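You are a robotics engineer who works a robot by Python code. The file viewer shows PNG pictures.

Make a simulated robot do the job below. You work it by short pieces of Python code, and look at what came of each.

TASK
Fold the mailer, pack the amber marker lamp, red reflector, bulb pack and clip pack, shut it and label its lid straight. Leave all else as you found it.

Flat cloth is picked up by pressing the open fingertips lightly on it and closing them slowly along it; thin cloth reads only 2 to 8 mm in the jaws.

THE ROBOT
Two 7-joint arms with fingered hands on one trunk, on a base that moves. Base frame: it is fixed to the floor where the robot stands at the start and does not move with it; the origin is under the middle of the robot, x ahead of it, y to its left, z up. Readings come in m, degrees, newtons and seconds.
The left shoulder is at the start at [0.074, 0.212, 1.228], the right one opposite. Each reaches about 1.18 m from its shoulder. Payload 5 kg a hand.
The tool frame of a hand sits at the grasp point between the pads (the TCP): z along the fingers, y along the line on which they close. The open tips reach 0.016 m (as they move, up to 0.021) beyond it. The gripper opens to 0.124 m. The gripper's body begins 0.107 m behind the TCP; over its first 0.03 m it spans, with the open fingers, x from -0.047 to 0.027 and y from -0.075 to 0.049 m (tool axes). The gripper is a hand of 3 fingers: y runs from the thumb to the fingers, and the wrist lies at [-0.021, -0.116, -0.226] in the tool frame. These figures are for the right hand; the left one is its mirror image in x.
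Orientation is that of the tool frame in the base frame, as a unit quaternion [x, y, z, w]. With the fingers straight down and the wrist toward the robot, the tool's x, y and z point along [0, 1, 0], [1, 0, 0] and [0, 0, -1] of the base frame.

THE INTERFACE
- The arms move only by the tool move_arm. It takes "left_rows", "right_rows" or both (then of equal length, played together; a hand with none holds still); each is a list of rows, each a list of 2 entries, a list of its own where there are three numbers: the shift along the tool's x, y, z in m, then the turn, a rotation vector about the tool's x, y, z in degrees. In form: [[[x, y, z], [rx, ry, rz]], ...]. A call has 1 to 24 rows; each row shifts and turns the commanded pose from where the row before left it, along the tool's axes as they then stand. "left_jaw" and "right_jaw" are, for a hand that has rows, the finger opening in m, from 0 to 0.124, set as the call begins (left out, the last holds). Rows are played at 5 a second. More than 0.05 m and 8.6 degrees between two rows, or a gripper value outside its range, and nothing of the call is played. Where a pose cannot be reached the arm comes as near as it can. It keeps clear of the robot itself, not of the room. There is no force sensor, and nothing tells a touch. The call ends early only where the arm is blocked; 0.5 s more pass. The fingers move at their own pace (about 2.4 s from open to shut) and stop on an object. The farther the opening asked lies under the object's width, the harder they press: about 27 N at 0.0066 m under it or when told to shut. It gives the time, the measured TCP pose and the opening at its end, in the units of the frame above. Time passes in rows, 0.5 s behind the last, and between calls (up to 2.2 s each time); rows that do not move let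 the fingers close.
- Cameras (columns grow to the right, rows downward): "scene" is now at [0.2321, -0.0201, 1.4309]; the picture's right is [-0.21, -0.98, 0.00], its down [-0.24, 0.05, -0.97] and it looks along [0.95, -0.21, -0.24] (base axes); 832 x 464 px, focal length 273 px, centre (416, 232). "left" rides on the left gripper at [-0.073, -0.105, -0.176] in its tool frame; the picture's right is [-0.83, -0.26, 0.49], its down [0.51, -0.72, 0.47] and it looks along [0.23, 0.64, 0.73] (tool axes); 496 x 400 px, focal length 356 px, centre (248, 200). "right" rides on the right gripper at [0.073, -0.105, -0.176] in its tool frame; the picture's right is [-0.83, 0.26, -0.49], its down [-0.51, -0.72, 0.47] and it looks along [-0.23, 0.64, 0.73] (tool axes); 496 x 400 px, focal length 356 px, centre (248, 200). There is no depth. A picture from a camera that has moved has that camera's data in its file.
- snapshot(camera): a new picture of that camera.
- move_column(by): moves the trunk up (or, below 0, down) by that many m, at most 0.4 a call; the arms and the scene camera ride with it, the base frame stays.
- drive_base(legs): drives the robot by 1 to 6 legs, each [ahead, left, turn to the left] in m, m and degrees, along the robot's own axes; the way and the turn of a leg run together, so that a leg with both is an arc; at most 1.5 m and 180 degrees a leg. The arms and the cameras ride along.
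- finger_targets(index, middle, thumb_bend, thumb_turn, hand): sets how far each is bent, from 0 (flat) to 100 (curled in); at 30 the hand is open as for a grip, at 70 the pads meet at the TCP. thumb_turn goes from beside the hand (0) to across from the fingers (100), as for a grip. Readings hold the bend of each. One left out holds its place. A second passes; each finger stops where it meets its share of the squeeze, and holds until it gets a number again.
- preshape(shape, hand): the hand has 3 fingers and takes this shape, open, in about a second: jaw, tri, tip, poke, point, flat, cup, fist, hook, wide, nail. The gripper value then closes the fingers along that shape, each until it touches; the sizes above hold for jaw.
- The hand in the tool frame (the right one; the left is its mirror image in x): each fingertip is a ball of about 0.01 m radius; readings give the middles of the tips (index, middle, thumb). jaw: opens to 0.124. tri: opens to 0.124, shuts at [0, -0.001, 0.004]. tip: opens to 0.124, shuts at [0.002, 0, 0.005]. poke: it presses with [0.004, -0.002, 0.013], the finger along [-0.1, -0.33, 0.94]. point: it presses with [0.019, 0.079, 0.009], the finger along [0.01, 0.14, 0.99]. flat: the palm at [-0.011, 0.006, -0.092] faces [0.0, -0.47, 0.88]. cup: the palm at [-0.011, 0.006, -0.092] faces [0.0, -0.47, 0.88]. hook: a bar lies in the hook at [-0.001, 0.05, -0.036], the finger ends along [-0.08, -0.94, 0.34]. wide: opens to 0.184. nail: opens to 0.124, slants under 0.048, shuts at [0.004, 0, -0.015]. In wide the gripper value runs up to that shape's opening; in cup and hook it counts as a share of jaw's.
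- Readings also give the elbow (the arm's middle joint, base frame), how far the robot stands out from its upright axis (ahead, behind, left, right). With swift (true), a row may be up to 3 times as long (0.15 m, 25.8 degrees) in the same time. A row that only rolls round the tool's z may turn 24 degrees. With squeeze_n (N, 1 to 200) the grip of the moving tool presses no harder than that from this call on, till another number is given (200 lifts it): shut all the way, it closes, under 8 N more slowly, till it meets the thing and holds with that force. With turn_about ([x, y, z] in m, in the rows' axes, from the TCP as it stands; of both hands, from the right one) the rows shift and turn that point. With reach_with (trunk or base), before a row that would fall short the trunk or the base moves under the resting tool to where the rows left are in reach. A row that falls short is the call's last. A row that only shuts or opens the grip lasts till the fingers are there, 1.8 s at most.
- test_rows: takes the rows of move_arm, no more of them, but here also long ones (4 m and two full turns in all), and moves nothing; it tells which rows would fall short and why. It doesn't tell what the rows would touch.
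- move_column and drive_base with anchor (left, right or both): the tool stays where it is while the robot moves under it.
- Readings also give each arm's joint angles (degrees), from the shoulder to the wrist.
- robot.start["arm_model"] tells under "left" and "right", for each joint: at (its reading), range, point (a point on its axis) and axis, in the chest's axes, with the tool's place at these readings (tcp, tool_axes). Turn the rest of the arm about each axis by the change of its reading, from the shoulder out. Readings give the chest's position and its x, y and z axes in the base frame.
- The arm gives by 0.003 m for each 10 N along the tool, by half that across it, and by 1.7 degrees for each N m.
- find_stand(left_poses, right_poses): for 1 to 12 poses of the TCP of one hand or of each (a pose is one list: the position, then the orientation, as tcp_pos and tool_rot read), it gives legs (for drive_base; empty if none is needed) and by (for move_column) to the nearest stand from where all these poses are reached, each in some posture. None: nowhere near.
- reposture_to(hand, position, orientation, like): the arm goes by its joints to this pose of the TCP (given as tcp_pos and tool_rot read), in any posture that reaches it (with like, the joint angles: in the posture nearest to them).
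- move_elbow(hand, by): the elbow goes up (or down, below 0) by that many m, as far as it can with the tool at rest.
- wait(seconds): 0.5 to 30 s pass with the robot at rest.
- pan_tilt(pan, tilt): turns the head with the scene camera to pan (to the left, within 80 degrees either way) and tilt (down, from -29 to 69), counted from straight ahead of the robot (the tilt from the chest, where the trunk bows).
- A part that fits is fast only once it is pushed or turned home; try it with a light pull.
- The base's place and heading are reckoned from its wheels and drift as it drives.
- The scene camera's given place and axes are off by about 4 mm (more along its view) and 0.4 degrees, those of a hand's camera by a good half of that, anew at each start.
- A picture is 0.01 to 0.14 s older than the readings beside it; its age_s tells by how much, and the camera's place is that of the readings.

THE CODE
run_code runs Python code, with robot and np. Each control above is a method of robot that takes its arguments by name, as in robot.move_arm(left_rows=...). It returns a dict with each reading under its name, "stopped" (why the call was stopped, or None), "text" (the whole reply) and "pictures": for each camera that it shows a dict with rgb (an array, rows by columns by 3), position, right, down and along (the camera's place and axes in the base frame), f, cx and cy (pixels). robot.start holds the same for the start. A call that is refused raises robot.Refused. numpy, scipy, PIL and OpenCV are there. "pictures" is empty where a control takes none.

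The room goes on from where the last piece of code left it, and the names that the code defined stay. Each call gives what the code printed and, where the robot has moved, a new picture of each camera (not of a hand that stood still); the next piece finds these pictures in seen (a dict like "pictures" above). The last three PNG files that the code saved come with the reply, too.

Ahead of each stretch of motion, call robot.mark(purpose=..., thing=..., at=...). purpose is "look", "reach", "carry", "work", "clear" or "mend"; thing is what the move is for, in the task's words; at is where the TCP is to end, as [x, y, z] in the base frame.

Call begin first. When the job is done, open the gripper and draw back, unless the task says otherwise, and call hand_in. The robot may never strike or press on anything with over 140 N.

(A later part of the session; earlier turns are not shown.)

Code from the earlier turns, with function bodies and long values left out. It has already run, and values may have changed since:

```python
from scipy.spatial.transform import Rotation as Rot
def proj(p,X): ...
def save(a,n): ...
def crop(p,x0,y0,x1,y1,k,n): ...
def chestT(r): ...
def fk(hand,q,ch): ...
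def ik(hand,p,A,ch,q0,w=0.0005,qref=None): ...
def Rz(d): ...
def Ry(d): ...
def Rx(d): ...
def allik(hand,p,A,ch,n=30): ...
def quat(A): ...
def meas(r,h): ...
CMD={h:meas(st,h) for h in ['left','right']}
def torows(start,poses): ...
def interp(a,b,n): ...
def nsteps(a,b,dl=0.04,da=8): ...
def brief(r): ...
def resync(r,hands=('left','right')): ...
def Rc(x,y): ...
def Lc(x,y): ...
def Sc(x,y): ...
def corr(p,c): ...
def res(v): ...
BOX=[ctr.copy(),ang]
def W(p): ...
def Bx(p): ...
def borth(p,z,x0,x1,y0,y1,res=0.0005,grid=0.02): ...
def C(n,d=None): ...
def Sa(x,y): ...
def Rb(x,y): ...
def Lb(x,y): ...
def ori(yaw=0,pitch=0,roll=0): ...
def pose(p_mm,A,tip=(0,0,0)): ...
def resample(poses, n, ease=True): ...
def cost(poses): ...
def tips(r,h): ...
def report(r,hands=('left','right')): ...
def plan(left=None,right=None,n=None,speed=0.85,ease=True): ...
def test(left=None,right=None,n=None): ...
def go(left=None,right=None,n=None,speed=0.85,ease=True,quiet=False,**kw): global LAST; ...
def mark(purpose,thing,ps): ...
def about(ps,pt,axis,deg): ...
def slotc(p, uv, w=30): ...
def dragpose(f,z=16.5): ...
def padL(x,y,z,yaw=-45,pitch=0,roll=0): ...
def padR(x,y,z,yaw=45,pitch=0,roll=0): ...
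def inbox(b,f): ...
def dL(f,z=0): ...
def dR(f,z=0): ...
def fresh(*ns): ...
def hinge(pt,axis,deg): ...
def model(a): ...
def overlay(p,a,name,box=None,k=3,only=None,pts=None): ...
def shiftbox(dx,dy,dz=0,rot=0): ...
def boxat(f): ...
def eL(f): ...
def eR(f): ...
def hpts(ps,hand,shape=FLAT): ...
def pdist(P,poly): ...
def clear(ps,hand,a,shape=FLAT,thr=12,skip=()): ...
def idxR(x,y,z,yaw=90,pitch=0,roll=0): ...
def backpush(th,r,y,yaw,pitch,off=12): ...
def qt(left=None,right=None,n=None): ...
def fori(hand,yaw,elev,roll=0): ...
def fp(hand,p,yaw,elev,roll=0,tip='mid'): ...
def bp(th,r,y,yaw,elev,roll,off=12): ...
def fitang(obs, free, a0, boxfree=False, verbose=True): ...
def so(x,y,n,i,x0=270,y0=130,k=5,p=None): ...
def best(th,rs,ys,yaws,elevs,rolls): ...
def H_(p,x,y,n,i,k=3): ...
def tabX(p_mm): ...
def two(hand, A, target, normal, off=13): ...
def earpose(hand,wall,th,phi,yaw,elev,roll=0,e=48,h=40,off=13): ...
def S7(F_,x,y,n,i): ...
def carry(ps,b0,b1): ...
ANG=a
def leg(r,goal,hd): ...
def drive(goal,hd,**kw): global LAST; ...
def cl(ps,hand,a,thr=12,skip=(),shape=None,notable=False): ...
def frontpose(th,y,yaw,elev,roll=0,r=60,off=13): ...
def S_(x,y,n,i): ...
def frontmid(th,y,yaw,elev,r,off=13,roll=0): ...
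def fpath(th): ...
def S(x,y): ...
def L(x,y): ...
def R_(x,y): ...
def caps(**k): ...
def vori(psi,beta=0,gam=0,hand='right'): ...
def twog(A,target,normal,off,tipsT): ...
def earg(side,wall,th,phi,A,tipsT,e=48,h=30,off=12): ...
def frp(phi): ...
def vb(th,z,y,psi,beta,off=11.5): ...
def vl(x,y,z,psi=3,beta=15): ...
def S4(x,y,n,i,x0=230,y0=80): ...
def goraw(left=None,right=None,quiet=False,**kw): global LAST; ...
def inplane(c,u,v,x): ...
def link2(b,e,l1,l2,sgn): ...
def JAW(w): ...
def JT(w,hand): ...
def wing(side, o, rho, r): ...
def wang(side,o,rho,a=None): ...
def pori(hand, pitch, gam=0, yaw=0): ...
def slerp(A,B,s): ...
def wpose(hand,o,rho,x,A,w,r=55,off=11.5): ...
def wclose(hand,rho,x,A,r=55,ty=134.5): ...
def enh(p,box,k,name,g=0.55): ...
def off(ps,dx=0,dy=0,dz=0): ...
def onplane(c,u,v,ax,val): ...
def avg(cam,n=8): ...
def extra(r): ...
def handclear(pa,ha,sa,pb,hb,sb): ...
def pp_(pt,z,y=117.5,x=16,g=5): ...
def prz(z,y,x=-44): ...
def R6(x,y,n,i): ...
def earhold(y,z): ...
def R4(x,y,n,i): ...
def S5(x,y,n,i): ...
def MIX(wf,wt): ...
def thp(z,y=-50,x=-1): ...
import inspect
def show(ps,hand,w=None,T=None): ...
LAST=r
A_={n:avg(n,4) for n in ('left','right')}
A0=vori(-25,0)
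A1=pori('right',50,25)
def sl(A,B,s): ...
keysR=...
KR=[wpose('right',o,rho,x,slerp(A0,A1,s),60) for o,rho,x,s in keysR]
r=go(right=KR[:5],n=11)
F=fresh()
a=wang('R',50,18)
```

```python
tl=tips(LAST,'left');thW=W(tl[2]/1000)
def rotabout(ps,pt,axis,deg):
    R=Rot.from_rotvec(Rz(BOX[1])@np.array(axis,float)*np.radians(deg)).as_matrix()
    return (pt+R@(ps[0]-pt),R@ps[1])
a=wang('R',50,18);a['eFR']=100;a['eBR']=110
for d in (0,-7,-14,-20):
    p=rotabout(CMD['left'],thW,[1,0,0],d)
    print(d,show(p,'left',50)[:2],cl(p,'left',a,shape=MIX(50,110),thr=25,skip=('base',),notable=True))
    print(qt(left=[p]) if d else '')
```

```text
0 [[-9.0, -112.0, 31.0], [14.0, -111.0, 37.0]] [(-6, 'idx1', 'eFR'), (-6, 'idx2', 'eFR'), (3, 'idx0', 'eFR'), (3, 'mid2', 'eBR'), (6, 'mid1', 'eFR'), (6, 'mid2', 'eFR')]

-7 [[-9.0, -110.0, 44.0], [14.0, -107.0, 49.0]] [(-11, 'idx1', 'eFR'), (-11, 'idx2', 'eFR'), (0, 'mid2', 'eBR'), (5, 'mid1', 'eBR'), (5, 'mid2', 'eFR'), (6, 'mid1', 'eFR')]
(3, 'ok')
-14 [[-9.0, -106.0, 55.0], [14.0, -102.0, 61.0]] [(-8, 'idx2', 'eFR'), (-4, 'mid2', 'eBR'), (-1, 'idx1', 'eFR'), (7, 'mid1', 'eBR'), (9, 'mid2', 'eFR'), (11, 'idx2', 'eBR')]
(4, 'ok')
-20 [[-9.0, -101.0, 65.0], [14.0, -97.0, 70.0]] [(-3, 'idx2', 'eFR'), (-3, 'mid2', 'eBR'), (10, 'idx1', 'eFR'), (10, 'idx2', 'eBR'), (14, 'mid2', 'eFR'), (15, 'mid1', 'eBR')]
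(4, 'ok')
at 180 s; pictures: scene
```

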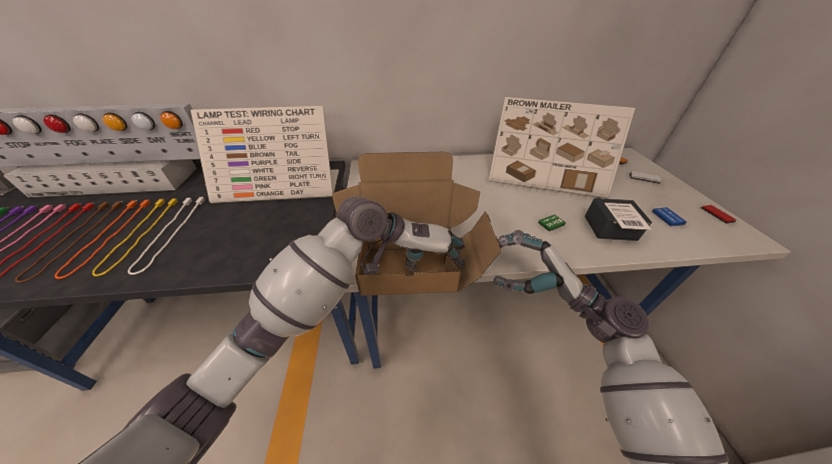

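```python
L0=CMD['left']
def lean(d): return off(rotabout(L0,thW,[1,0,0],-d),0,12*np.radians(d),0)
for d in (20,30,35,40):
    p=lean(d)
    for o,rho,x,A in ((78,29,-14,slerp(A0,A1,.8)),(90,35,-10,A1),(90,55,-6,pori('right',38,20))):
        a=wang('R',o,rho);a['eFR']=90;a['eBR']=90
        pr=wpose('right',o,rho,x,A,60)
        print(d,o,rho,cl(p,'left',a,shape=MIX(5,110),thr=30,skip=('base',),notable=True)[:4],handclear(pr,'right',JAW(60),p,'left',MIX(5,110))[0])
    print(qt(left=[p]), (Bx(p[0]+p[1]@np.array([.021,-.116,-.226]))*1000).round())
print(robot.start['arm_model']['left'].keys() if hasattr(robot.start['arm_model']['left'],'keys') else '')
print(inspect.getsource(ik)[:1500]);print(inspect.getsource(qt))
```

```text
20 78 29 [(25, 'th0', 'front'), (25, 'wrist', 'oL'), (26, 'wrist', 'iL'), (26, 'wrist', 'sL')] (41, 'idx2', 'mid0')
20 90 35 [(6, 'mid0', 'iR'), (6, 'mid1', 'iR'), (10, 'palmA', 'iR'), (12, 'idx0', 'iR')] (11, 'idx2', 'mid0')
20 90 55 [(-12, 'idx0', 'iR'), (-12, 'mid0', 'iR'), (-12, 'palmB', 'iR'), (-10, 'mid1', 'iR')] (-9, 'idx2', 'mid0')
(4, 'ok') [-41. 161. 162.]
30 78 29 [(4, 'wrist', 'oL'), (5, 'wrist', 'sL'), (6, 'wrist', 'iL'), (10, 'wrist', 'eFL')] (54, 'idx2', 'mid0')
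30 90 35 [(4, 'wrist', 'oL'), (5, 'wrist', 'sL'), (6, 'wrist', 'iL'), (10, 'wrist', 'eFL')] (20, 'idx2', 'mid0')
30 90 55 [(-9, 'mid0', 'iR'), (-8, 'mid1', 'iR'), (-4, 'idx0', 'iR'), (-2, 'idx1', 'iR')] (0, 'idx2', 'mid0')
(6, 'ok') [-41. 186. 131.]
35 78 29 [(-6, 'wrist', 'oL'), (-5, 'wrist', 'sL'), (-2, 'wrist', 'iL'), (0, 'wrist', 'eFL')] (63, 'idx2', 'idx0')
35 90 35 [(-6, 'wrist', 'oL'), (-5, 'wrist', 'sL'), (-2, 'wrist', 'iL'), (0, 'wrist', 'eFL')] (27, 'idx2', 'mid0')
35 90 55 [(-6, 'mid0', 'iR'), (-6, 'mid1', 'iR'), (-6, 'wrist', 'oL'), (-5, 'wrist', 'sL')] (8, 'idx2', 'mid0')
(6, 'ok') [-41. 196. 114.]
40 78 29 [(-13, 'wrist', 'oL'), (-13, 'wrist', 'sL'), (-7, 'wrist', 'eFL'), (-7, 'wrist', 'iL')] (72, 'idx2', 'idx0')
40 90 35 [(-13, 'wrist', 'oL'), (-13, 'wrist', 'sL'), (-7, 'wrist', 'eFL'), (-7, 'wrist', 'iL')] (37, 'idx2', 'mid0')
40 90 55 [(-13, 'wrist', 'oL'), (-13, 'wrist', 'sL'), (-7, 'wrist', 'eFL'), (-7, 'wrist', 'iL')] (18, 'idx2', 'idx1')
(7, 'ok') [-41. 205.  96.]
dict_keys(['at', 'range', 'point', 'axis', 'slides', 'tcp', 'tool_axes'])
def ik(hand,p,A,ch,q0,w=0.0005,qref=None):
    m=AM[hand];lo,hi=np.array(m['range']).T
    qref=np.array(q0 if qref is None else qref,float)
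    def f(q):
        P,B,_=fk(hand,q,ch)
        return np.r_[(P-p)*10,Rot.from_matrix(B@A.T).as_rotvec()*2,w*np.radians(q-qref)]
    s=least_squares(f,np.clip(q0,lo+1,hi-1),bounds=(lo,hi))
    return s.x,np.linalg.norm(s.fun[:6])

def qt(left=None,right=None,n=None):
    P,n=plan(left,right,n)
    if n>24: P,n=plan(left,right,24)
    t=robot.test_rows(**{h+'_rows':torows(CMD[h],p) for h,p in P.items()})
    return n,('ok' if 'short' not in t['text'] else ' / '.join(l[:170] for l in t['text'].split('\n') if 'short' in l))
at 180 s; pictures: scene
```

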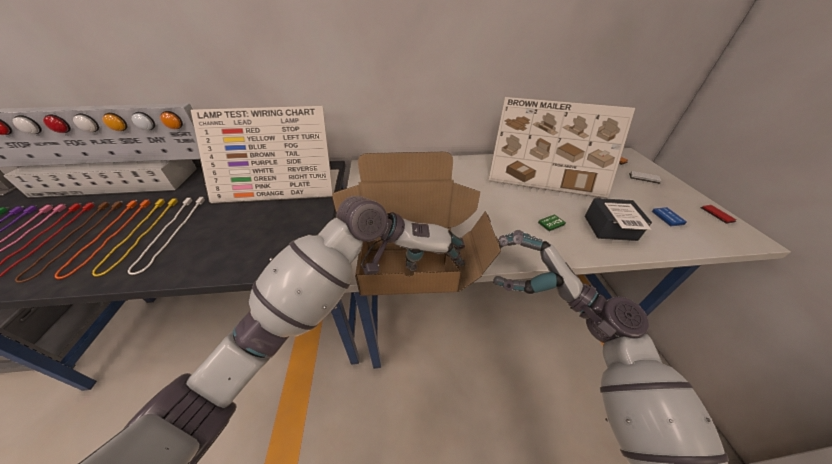

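```python
mark('work','mailer right side wall',KR[5])
r=robot.finger_targets(hand='left',index=68,middle=66);LAST=r
print(r['left_bend'],tips(r,'left').round().tolist())
def mix2(a,b,s): return (a[0]*(1-s)+b[0]*s,slerp(a[1],b[1],s))
Ls=[lean(d) for d in (2,6,11,16,20,23,24,24)]
Rs=[mix2(KR[4],KR[5],s) for s in (0,0,0.05,0.15,0.35,0.6,0.85,1)]
r=goraw(left=Ls,right=Rs)
F=fresh()
a=wang('R',65,24);a['eFR']=90;a['eBR']=90
overlay(F['scene'],a,'s.png',box=(250,100,650,400),k=3)
overlay(F['left'],a,'l.png',k=2)
overlay(F['right'],a,'r.png',k=2)
```

```text
[37.0, 67.0, 38.0, 100.0] [[-10.0, -134.0, 40.0], [13.0, -90.0, 35.0], [0.0, -11.0, 15.0]]
t 183.2 stopped None
left tcp [ -1.4 -57.5  59.2] err [0.8 3.7 5.6] [1.6 0.4 0.3] w 0.1144 fingers [36.0, 69.0, 38.0, 100.0]
   tips [[-7.4, -108.9, 88.8], [14.3, -66.7, 65.5], [4.7, -2.3, 17.2]] tool [[-0.0082, 0.0586, 0.0067], [0.015, 0.0111, 0.0049], [0.0065, -0.0694, 0.0004]]
   q [51.1, 22.3, -24.4, 103.7, 85.6, -57.2, -61.4] elb [0.3766, 0.7111, 0.8297]
right tcp [ -36.4 -185.1   98. ] err [-0.1 -0.5 -1. ] [-0.2 -0.4  0.1] w 0.0581 jaw [54.0, 51.0, 50.0, 100.0]
   tips [[-23.0, -170.5, 127.5], [-0.9, -180.2, 121.4], [-57.3, -190.5, 62.8]] tool [[0.0082, 0.0342, 0.0047], [-0.0162, 0.0392, 0.0057], [-0.0001, -0.0412, 0.0032]]
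   q [31.8, 23.4, 4.1, 104.7, 112.9, -54.2, -49.7] elb [0.2931, -0.0815, 0.7948]
at 183 s; pictures: scene, right, left, s.png, l.png, r.png
```

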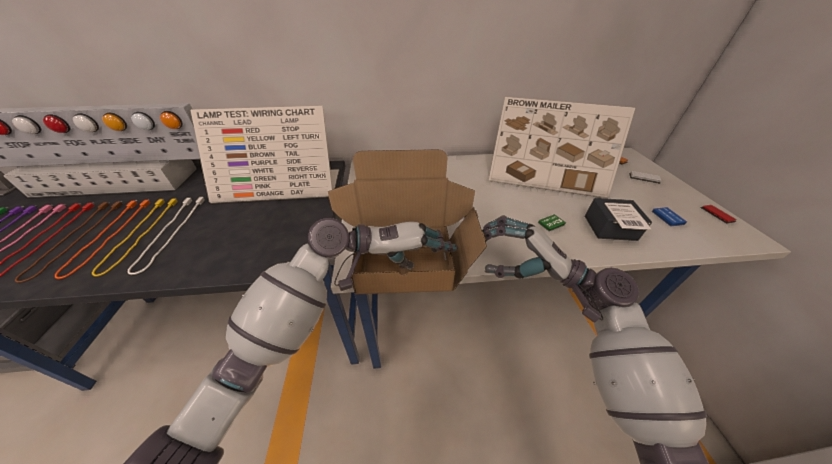

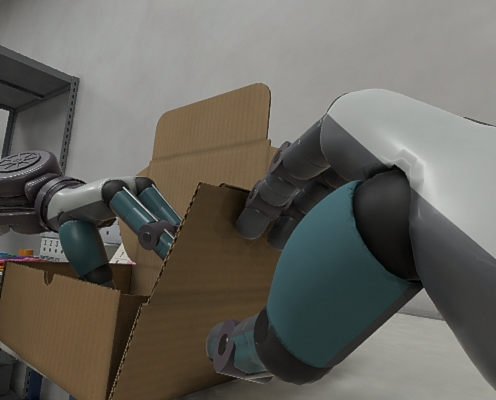

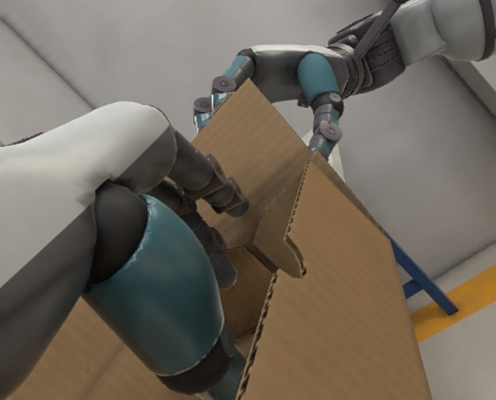

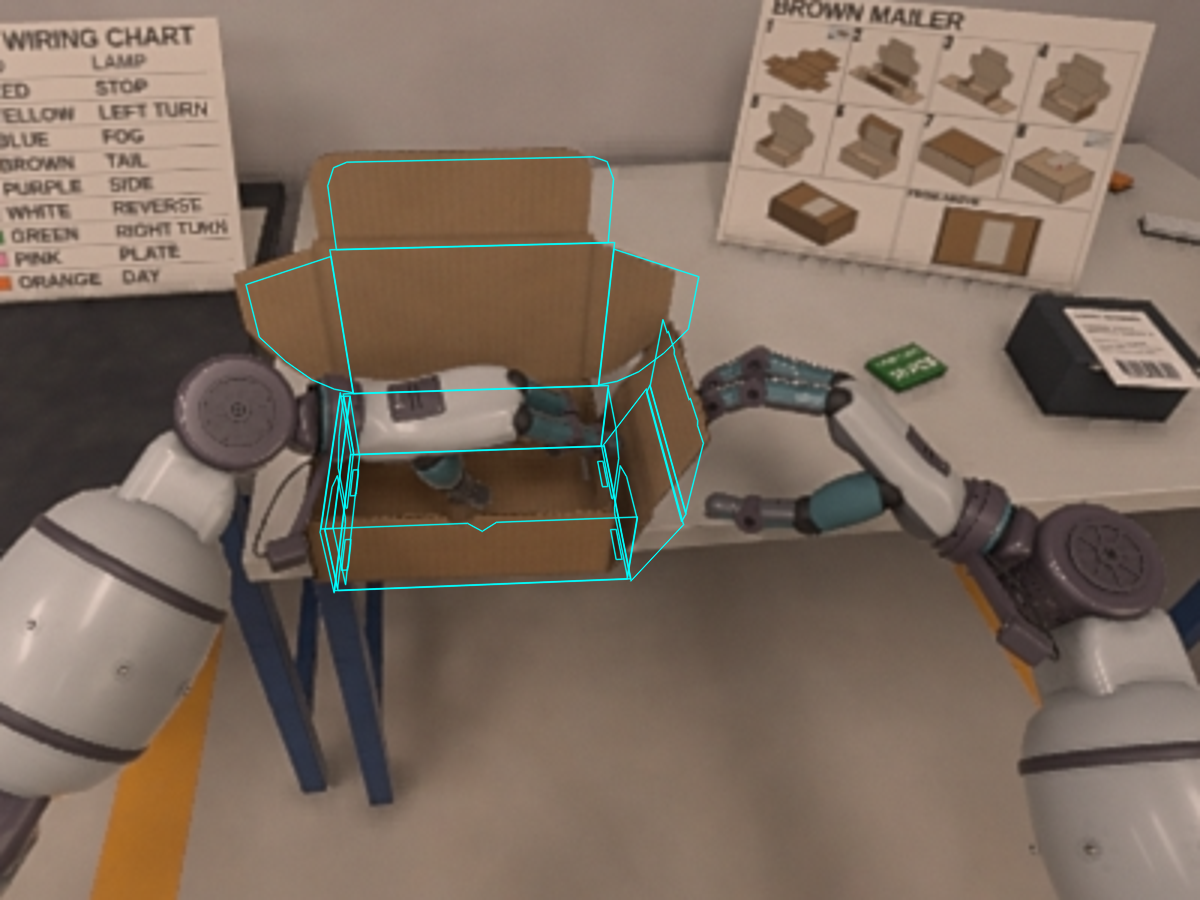

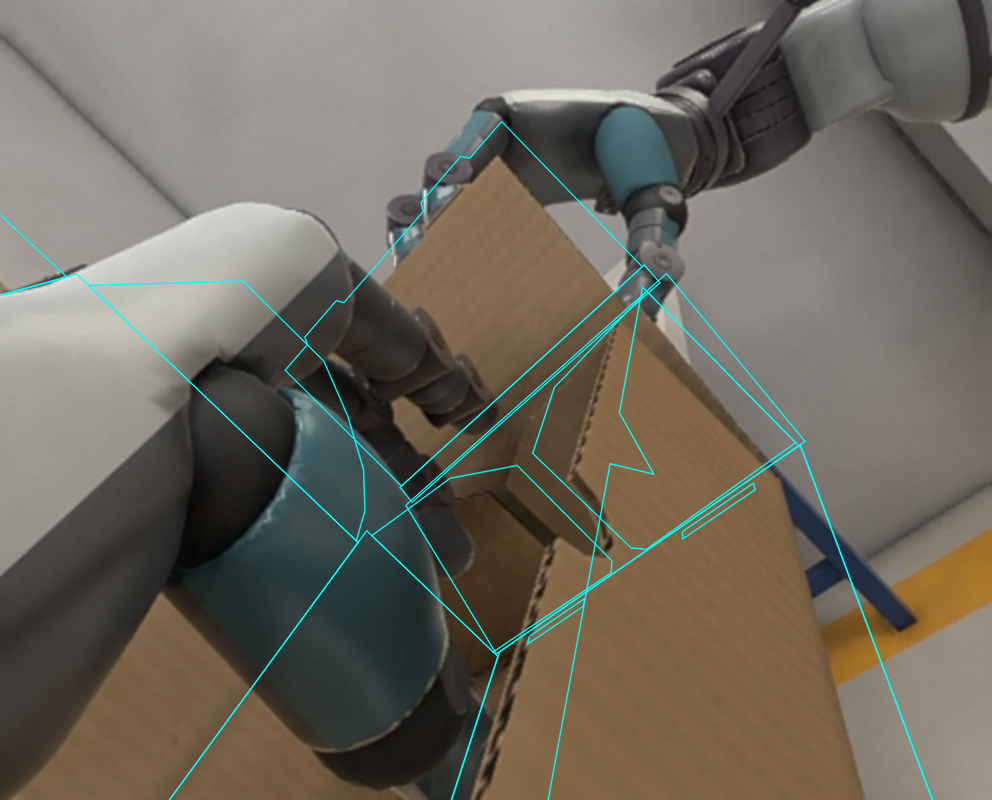

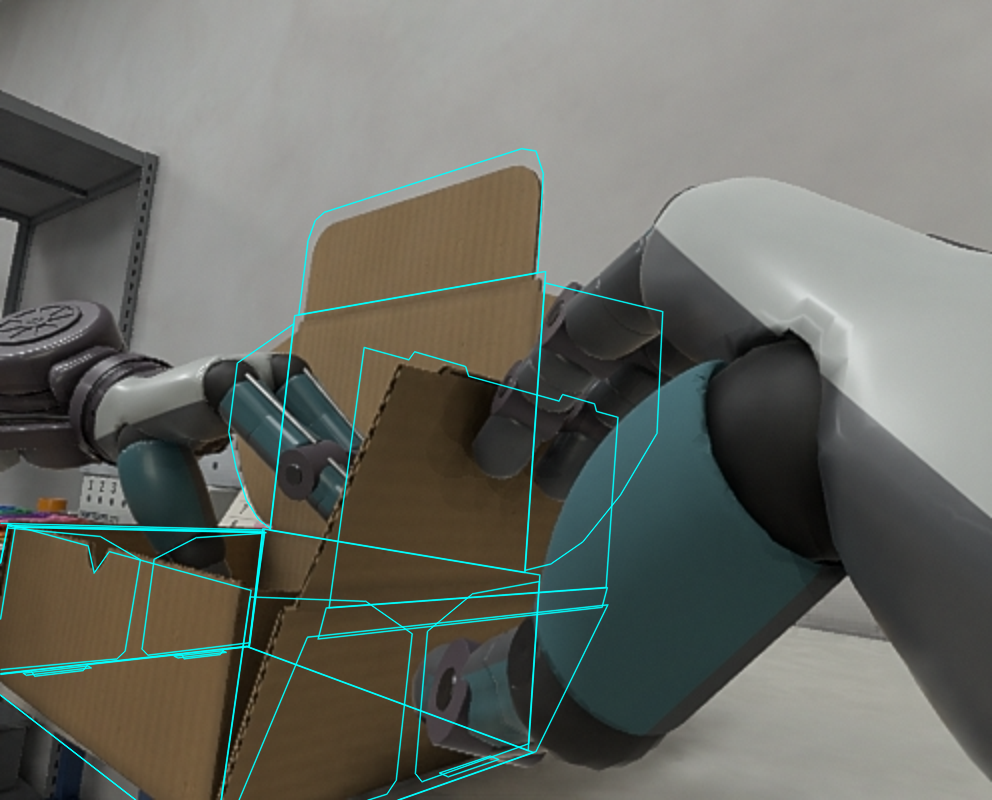

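```python
S_=avg('scene',6);R_=avg('right',4);L_=avg('left',4)
enh(S_,(310,140,510,300),6,'s.png')
enh(R_,(0,60,330,400),3,'r.png')
enh(L_,(160,60,440,400),3,'l.png')
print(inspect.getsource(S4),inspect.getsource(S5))
for n in ('front','lid','tuck','dL','dR','oR','iR','eFR','eBR'): print(n,model(wang('R',65,24))[n].round().tolist())
```

```text
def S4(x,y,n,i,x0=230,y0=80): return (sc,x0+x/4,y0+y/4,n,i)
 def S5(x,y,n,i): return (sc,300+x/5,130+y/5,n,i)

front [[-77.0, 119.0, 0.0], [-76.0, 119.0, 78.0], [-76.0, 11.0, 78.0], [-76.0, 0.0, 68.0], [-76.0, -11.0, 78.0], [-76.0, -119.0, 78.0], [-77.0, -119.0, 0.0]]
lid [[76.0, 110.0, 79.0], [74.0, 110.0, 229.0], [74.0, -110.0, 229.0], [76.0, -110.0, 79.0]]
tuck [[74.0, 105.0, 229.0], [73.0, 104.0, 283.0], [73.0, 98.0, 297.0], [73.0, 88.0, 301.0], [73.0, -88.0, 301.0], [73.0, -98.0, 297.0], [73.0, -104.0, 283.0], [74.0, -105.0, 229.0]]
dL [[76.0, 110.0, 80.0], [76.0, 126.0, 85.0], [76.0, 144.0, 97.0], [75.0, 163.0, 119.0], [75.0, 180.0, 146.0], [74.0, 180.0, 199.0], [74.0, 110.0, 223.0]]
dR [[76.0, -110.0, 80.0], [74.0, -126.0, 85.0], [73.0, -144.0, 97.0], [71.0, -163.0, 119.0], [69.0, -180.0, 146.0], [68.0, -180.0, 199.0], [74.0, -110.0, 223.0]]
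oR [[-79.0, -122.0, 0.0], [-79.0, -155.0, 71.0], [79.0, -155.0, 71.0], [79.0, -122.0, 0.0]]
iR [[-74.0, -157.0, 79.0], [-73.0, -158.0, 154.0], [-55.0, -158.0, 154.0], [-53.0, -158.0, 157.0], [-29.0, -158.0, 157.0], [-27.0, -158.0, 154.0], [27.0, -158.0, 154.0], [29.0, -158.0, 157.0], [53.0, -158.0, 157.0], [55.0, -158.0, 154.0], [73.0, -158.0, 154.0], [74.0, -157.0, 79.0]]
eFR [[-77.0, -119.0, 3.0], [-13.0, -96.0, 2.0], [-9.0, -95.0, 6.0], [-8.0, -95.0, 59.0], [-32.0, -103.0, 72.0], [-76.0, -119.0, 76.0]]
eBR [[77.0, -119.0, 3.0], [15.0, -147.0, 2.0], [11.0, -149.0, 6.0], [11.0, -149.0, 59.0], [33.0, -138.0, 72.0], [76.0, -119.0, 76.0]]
at 183 s; pictures: s.png, r.png, l.png
```

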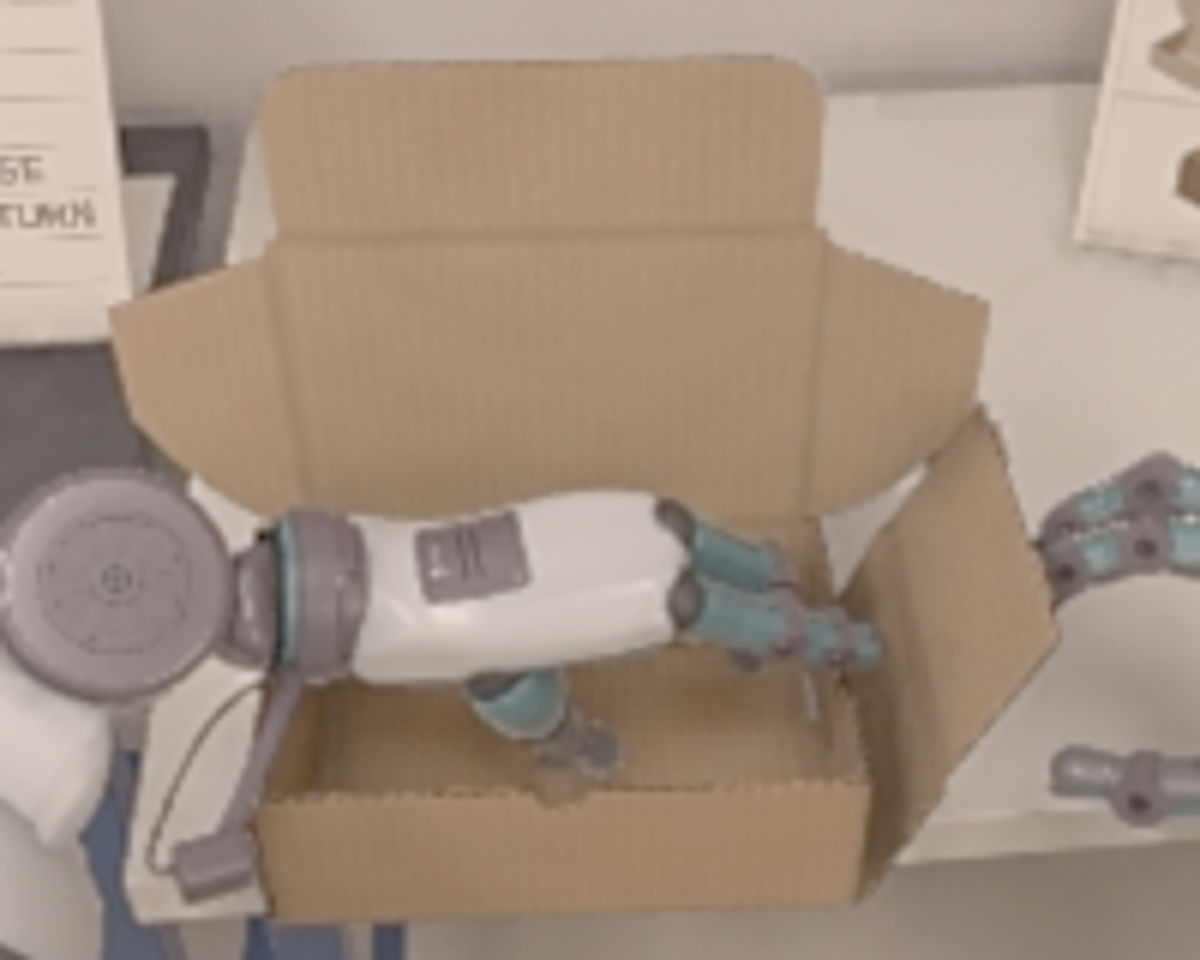

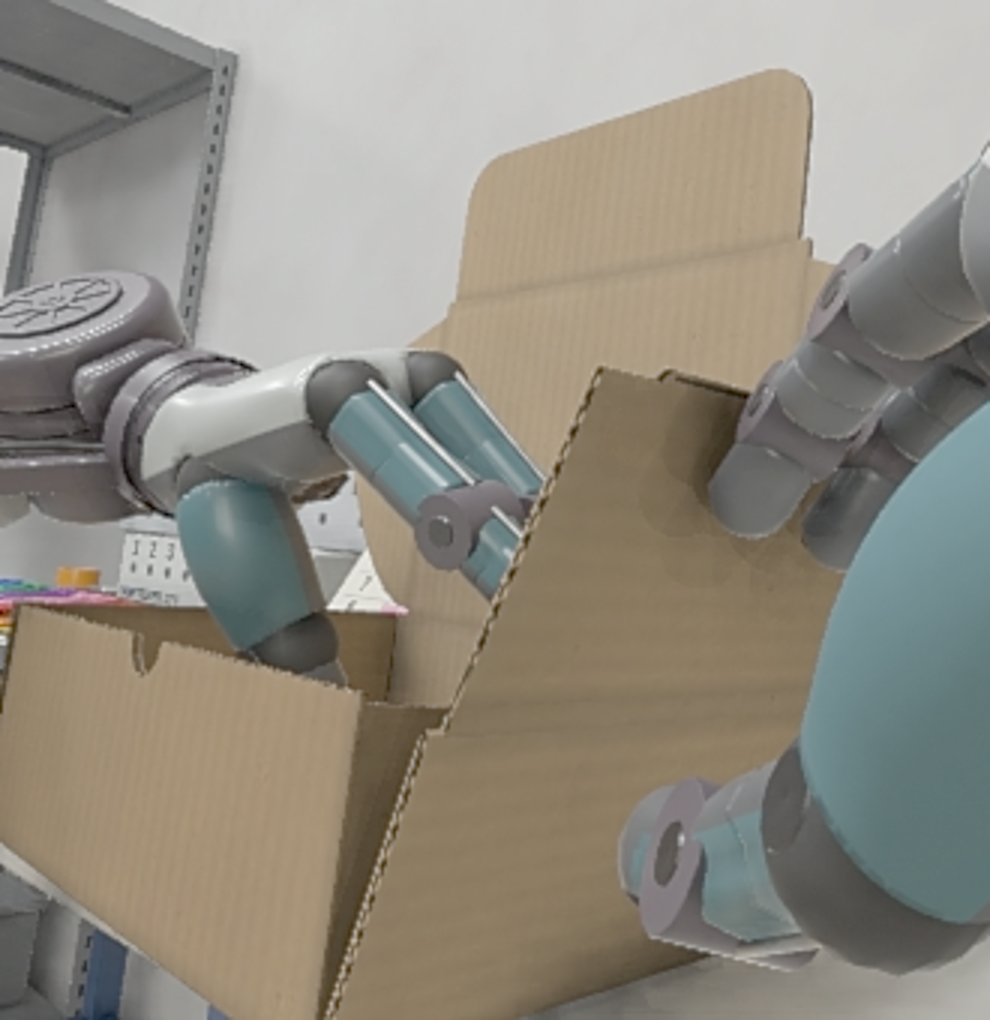

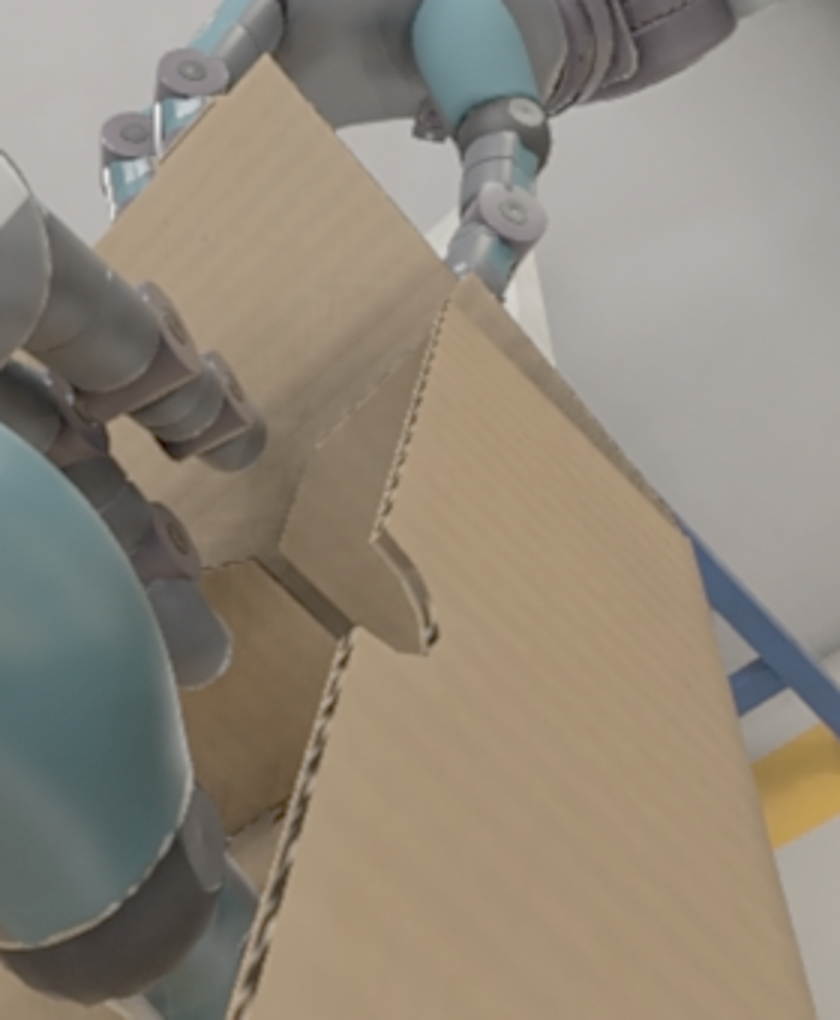

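```python
def O(p,x0,y0,k,L): return [(p,x0+x/k,y0+y/k,n,i) for x,y,n,i in L]
obs=O(S_,310,140,6,[(272,920,'front',0),(260,800,'front',1),(868,783,'front',5),(857,902,'front',6),(268,245,'lid',1),(826,232,'lid',2),(110,308,'dL',5),(990,303,'dR',5),(1058,635,'iR',1),(980,405,'iR',10)])
obs+=O(R_,0,60,3,[(17,606,'front',1),(360,692,'front',5),(811,240,'lid',2),(598,368,'iR',1),(425,733,'oR',1)])
obs+=O(L_,160,60,3,[(450,300,'front',5),(692,540,'front',6),(380,535,'front',4),(268,55,'iR',1),(472,276,'oR',1),(279,548,'eFR',3),(252,560,'eBR',3)])
a0=wang('R',60,12);a0['eFR']=90;a0['eBR']=90
a1,b1=fitang(obs,['front','back','dR','oR','iR','eFR','eBR'],a0,boxfree=True)
print(b1); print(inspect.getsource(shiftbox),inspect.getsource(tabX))
```

```text
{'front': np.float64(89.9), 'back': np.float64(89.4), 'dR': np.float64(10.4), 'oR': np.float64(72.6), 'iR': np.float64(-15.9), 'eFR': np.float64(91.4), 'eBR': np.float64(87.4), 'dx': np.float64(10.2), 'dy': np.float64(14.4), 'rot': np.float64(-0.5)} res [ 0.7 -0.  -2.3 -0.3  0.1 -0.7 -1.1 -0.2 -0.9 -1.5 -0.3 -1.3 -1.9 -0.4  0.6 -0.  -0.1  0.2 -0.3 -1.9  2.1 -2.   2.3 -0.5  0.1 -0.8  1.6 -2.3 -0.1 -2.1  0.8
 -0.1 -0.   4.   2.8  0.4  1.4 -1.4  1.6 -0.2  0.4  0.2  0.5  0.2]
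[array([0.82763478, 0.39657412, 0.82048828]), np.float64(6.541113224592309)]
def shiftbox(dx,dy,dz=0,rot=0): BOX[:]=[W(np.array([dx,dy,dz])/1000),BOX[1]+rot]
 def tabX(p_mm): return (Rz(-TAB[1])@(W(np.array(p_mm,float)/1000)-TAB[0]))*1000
at 183 s; pictures: none, as the robot has not moved
```

```python
oldB=[BOX[0].copy(),BOX[1]];BOX[:]=b1;ANG.update({k:a1[k] for k in ('front','back','dR','eFR','eBR')})
r=robot.finger_targets(hand='left',index=70);LAST=r
print(r['left_bend'],tips(r,'left').round().tolist(),r['right_bend'],tips(r,'right').round().tolist())
H=hpts(meas(r,'right'),'right',JAW(52))
for n in ('idx1','idx2','mid1','mid2'): print(n,H[n][0][[0,-1]].round().tolist())
print(model(a1)['iR'].round().tolist())
```

```text
[53.0, 69.0, 38.0, 100.0] [[-17.0, -102.0, 69.0], [5.0, -83.0, 67.0], [-6.0, -23.0, 17.0]] [49.0, 51.0, 50.0, 100.0] [[-29.0, -181.0, 133.0], [-10.0, -193.0, 121.0], [-66.0, -204.0, 62.0]]
idx1 [[-36.0, -217.0, 168.0], [-35.0, -198.0, 142.0]]
idx2 [[-35.0, -198.0, 142.0], [-32.0, -183.0, 129.0]]
mid1 [[-11.0, -225.0, 162.0], [-12.0, -207.0, 135.0]]
mid2 [[-12.0, -207.0, 135.0], [-12.0, -195.0, 119.0]]
[[-74.0, -147.0, 82.0], [-73.0, -181.0, 149.0], [-55.0, -181.0, 149.0], [-53.0, -182.0, 152.0], [-29.0, -182.0, 152.0], [-27.0, -181.0, 149.0], [27.0, -181.0, 149.0], [29.0, -182.0, 152.0], [53.0, -182.0, 152.0], [55.0, -181.0, 149.0], [73.0, -181.0, 149.0], [74.0, -147.0, 82.0]]
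at 185 s; pictures: scene, right, left
```

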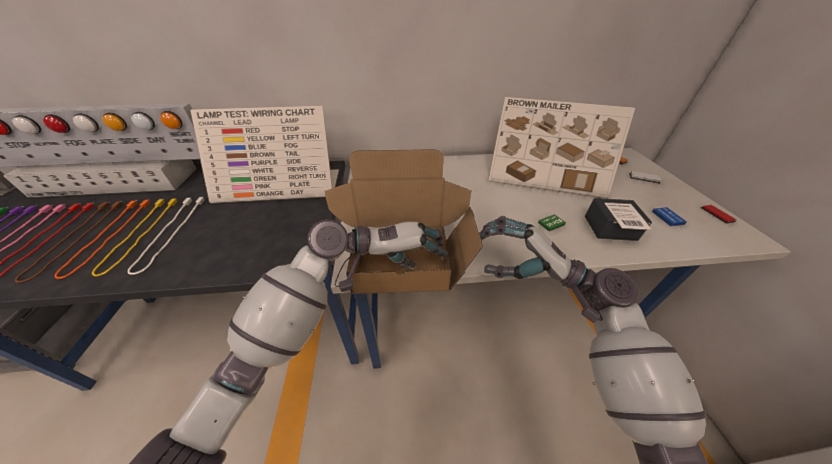

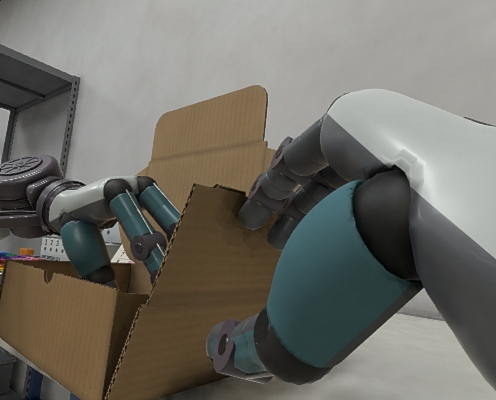

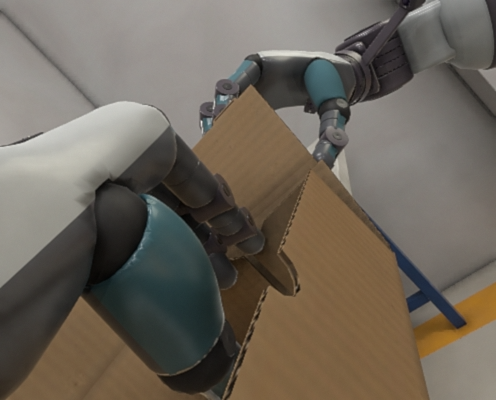

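```python
S_=avg('scene',6);R_=avg('right',4);L_=avg('left',4)
enh(S_,(310,140,510,300),6,'s.png')
enh(R_,(0,60,330,400),3,'r.png')
enh(L_,(160,60,440,400),3,'l.png')
print(LAST['text'])
```

```text
time_s: 184.5
left_tcp_pos: [0.8248, 0.3216, 0.8808]
left_tool_rot: [0.926, 0.105, 0.143, 0.334]
left_width: 0.0793
left_shape: fingers
left_bend: [53.0, 69.0, 38.0, 100.0]
left_fingertips: [[-0.0085, 0.0268, 0.0099], [0.015, 0.0111, 0.0049], [0.0063, -0.0665, 0.0015]]
left_joint angles: [50.5, 21.7, -23.6, 103.1, 87.5, -56.7, -62.9]
left_elbow: [0.37, 0.7083, 0.8256]
right_tcp_pos: [0.8053, 0.1945, 0.918]
right_tool_rot: [0.276, 0.792, 0.541, -0.063]
right_width: 0.0615
right_shape: jaw
right_bend: [49.0, 51.0, 50.0, 100.0]
right_fingertips: [[0.0089, 0.0417, 0.005], [-0.0162, 0.0392, 0.0057], [-0.0001, -0.0412, 0.0032]]
right_joint angles: [31.8, 23.4, 4.0, 104.9, 112.8, -54.2, -49.7]
right_elbow: [0.2931, -0.0815, 0.7948]
trunk travel left (down, up): [-0.423, 0.141]
robot x, y, heading: [0.1241, 0.3144, 4.5]
stands out: [0.729, 0.263, 0.462, 0.485]
chest position: [0.1815, 0.3175, 1.2377]
chest axes: [[0.8807, 0.0659, -0.4691], [-0.0744, 0.9972, 0.0003], [0.4678, 0.0346, 0.8831]]
head pan, tilt: [0.1, 42.1]
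at 185 s; pictures: s.png, r.png, l.png
```

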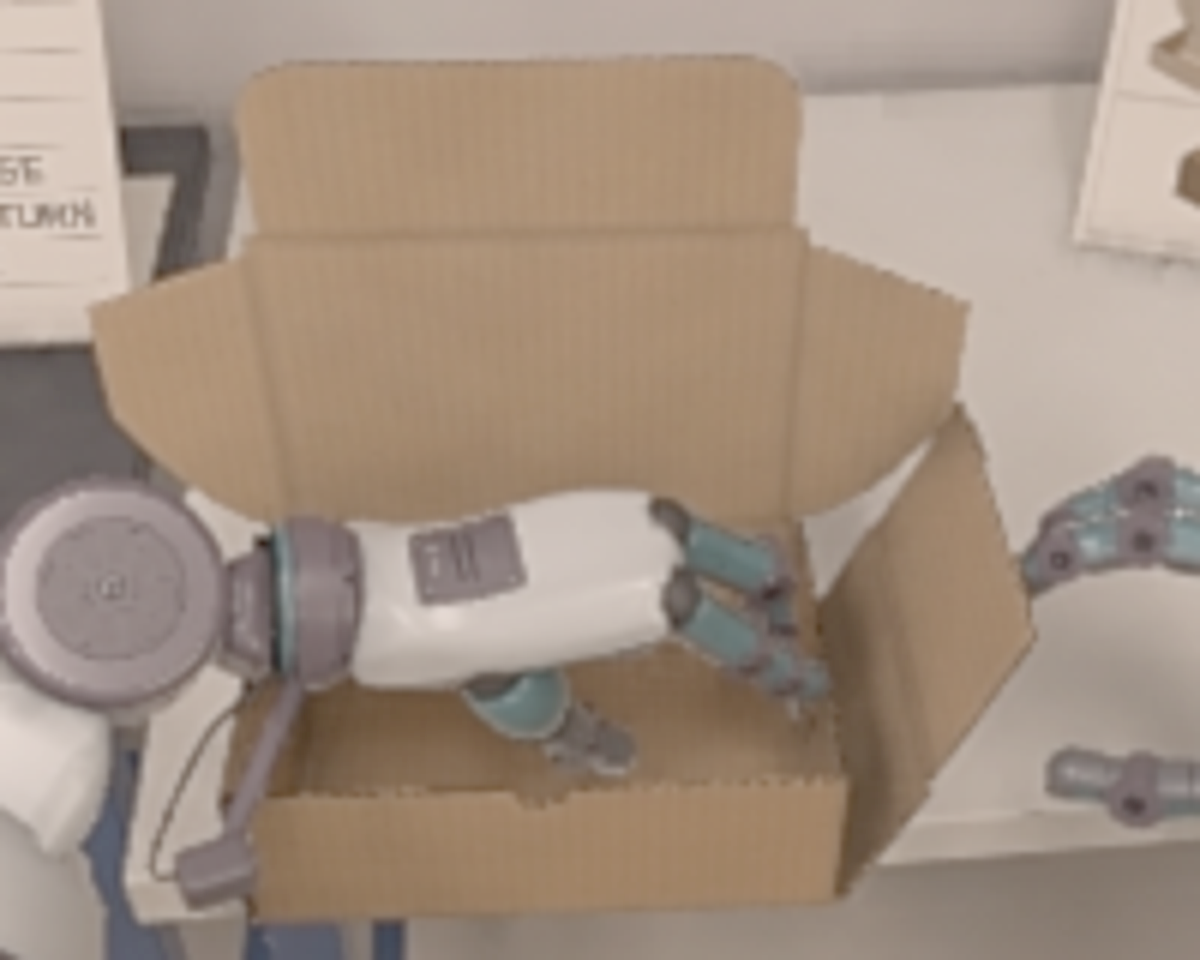

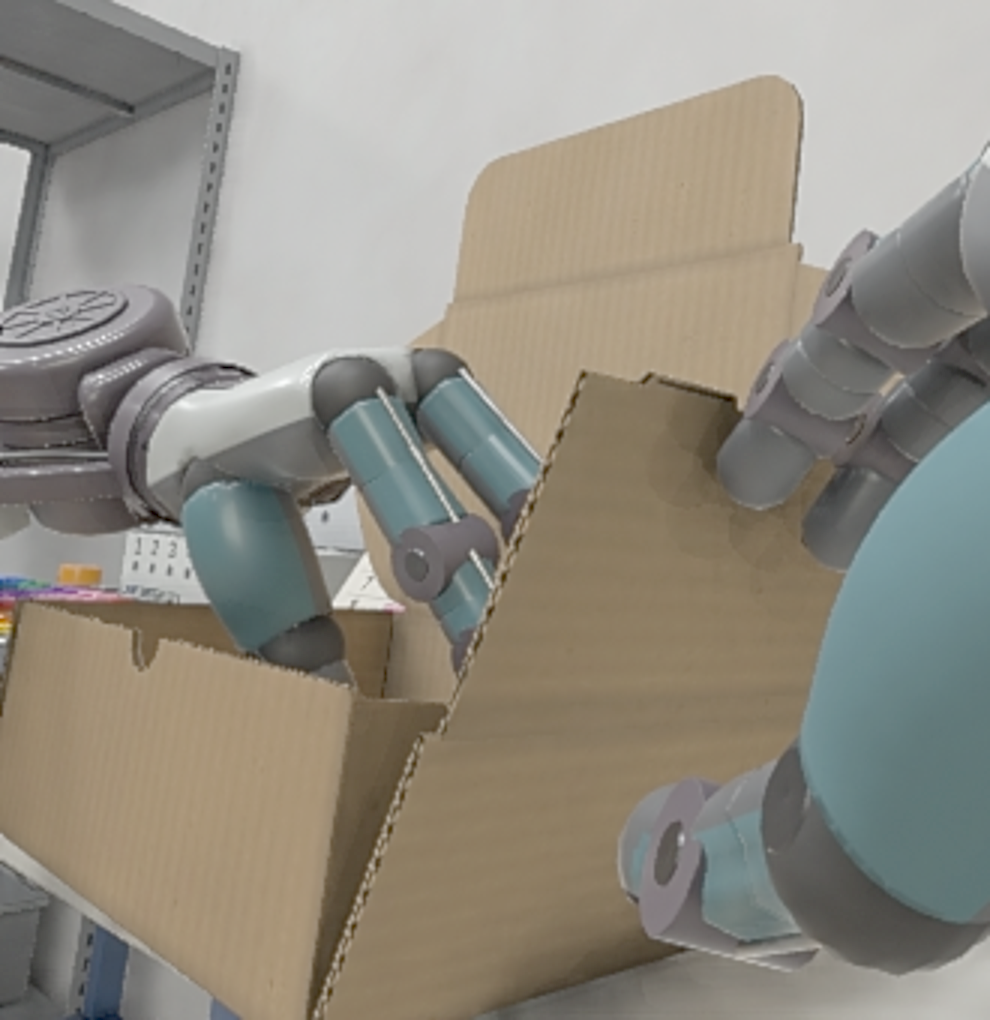

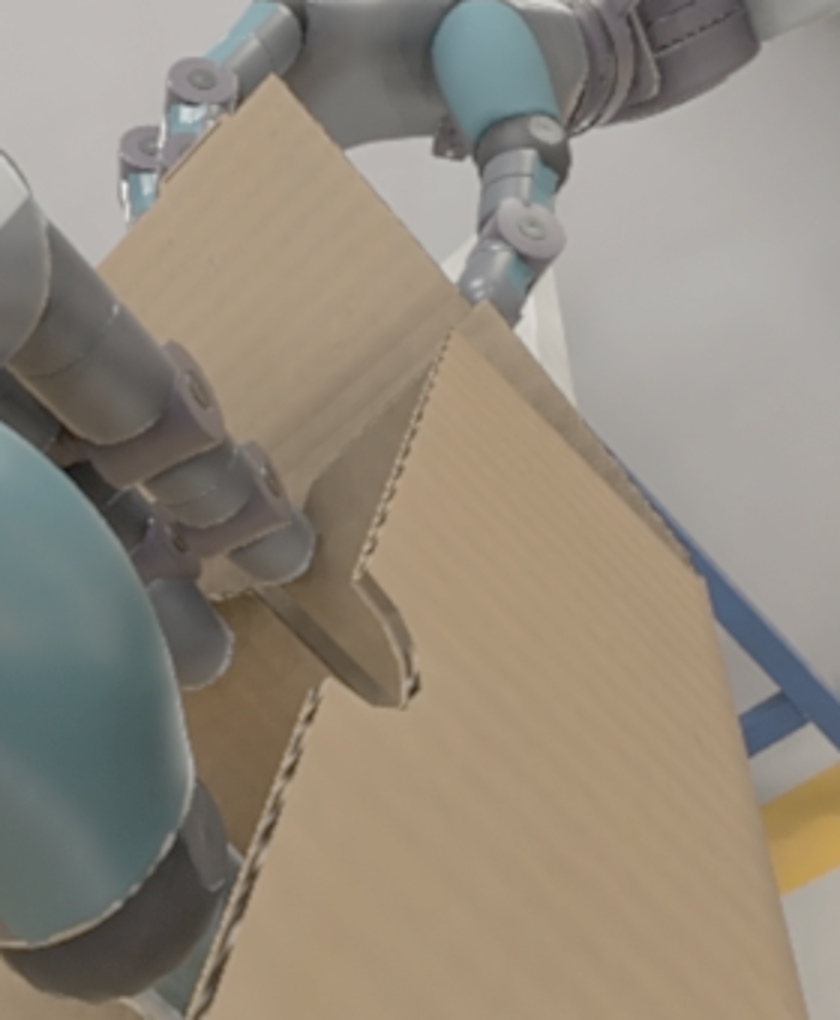

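```python
obs=O(S_,310,140,6,[(250,920,'front',0),(846,781,'front',5),(836,900,'front',6),(247,245,'lid',1),(806,231,'lid',2),(90,308,'dL',5),(970,303,'dR',5),(1034,636,'iR',1),(958,403,'iR',10)])
obs+=O(R_,0,60,3,[(20,602,'front',1),(351,687,'front',5),(801,245,'lid',2),(583,372,'iR',1),(421,735,'oR',1)])
obs+=O(L_,160,60,3,[(454,327,'front',5),(703,578,'front',6),(362,575,'front',4),(274,74,'iR',1),(483,300,'oR',1),(252,590,'eBR',3)])
a0=wang('R',65,0)
a1,b1=fitang(obs,['front','back','dR','oR','iR','eBR'],a0,boxfree=True)
BOX[:]=b1;ANG.update({k:a1[k] for k in ('front','back','dR','eBR')})
print(tips(LAST,'left').round().tolist(),tips(LAST,'right').round().tolist(),tabX([0,0,0]).round(),tabX([0,125,0]).round())
H=hpts(meas(LAST,'right'),'right',JAW(62))
for n in ('idx1','idx2','mid1','mid2'): print(n,H[n][0][[0,-1]].round().tolist())
print(model(a1)['iR'][[0,1,3]].round().tolist())
print(cl(meas(LAST,'left'),'left',a1,shape=MIX(20,110),thr=25))
print(cl(meas(LAST,'right'),'right',a1,shape=JAW(62),thr=25))
```

```text
{'front': np.float64(89.8), 'back': np.float64(89.6), 'dR': np.float64(9.2), 'oR': np.float64(69.4), 'iR': np.float64(-3.3), 'eBR': np.float64(85.9), 'dx': np.float64(-0.1), 'dy': np.float64(8.2), 'rot': np.float64(0.0)} res [ 1.1  0.1  0.2 -0.1 -0.8  0.3 -0.9 -1.2 -0.3 -0.8 -2.1 -0.1  0.6 -0.   0.9  0.2  0.8 -1.5  0.4 -1.2  0.8  0.3 -1.1 -1.3  1.5 -2.3 -0.6 -0.5 -0.4 -1.5 -0.2
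  4.8 -0.9 -1.5  0.7 -2.6  1.  -0.3 -1.3 -0.6]
[[-17.0, -110.0, 69.0], [5.0, -91.0, 67.0], [-6.0, -32.0, 17.0]] [[-29.0, -190.0, 133.0], [-10.0, -201.0, 121.0], [-66.0, -212.0, 62.0]] [19. 27.  0.] [ 26. 152.   0.]
idx1 [[-35.0, -225.0, 171.0], [-33.0, -205.0, 146.0]]
idx2 [[-33.0, -205.0, 146.0], [-29.0, -191.0, 133.0]]
mid1 [[-10.0, -234.0, 165.0], [-10.0, -214.0, 139.0]]
mid2 [[-10.0, -214.0, 139.0], [-9.0, -202.0, 123.0]]
[[-74.0, -152.0, 81.0], [-73.0, -183.0, 149.0], [-53.0, -184.0, 152.0]]
[(5, 'th2', 'base'), (6, 'idx2', 'eFR'), (7, 'th2', 'table'), (14, 'idx1', 'eFR'), (16, 'mid2', 'eFR'), (18, 'th0', 'front')]
[(4, 'idx2', 'iR'), (11, 'idx1', 'iR'), (18, 'mid2', 'iR'), (22, 'mid1', 'iR')]
at 185 s; pictures: none, as the robot has not moved
```

```python
THn=np.array([0.003,-0.0665,0.0015])
def thp2(x,y,z,pitch=24): return pose([x,y,z],pori('left',pitch,15),THn)
c=CMD['left']
print('cmd thumb',(Bx(c[0]+c[1]@THn)*1000).round())
Lw=[off(c,0,3,26),thp2(-3,25,42,30),thp2(-3,60,28,22),thp2(-3,62,8,22)]
for p in Lw: print(cl(p,'left',wang('R',40,5),shape=MIX(15,112),thr=20,skip=('base',),notable=True))
for rho,A in ((55,pori('right',38,20)),(75,pori('right',26,15)),(65,pori('right',32,18))):
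    pr=wpose('right',90,rho,-5,A,60)
    print(rho,cl(Lw[-1],'left',wang('R',90,rho),shape=MIX(10,112),thr=30,skip=('base',),notable=True)[:4],handclear(pr,'right',JAW(60),Lw[-1],'left',MIX(10,112))[0])
print(qt(left=Lw))
Rb=[wpose('right',55,5,-30,slerp(A0,A1,.5),60,r=55),wpose('right',38,4,-36,slerp(A0,A1,.3),60,r=53)]
for p,(o,rho) in zip(Rb,((55,5),(38,4))): print(show(p,'right',60),cl(p,'right',wang('R',o,rho),shape=JAW(60),thr=15))
```

```text
cmd thumb [ -9. -33.  10.]
[(15, 'idx2', 'eFR')]
[]
[]
[(18, 'th0', 'iL'), (18, 'th0', 'sL'), (18, 'th1', 'iL'), (18, 'th1', 'sL')]
55 [(18, 'th0', 'iL'), (18, 'th0', 'sL'), (18, 'th1', 'iL'), (18, 'th1', 'sL')] (39, 'idx2', 'mid0')
75 [(7, 'mid0', 'iR'), (9, 'mid1', 'iR'), (10, 'idx0', 'iR'), (14, 'idx1', 'iR')] (20, 'idx2', 'mid0')
65 [(17, 'mid0', 'iR'), (18, 'th0', 'iL'), (18, 'th0', 'sL'), (18, 'th1', 'iL')] (29, 'idx2', 'mid0')
(5, 'ok')
[[-30.0, -208.0, 113.0], [-13.0, -219.0, 98.0], [-79.0, -218.0, 48.0]] [(2, 'idx2', 'iR'), (8, 'idx1', 'iR')]
[[-36.0, -237.0, 80.0], [-25.0, -244.0, 59.0], [-101.0, -226.0, 33.0]] [(1, 'idx2', 'iR'), (6, 'idx1', 'iR')]
at 185 s; pictures: scene
```

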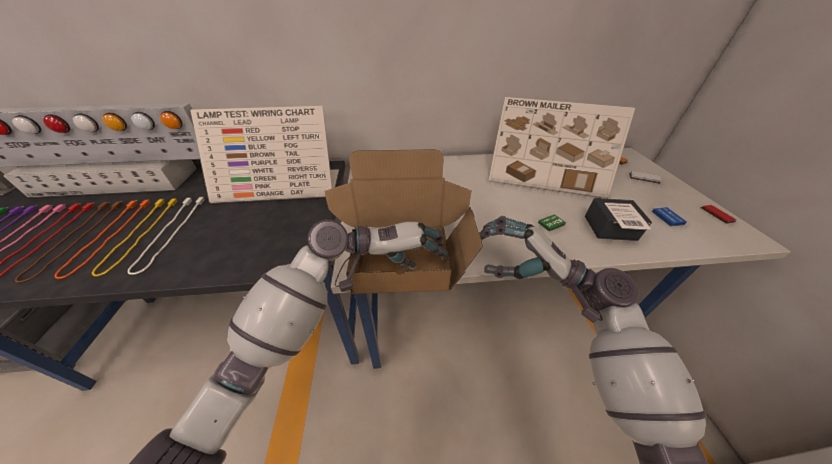

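```python
mark('mend','mailer base hold',Lw[-1])
Pr,_=plan(None,Rb,4);Pl,_=plan(Lw,None,8)
Rs=Pr['right']+[Pr['right'][-1]]*8;Ls=[CMD['left']]*4+Pl['left']
r=goraw(left=Ls,right=Rs)
F=fresh()
a=wang('R',40,3)
overlay(F['scene'],a,'s.png',box=(250,100,650,400),k=3)
overlay(F['left'],a,'l.png',k=2)
overlay(F['right'],a,'r.png',k=2)
```

```text
Traceback (most recent call last):
  File "code142", line 4, in <module>
    r=goraw(left=Ls,right=Rs)
  File "code82", line 10, in goraw
    r=robot.move_arm(**{h+'_rows':torows(CMD[h],p) for h,p in P.items()},**kw)
Refused: row 2 steps farther than a row can; nothing moved
at 185 s; pictures: scene
```

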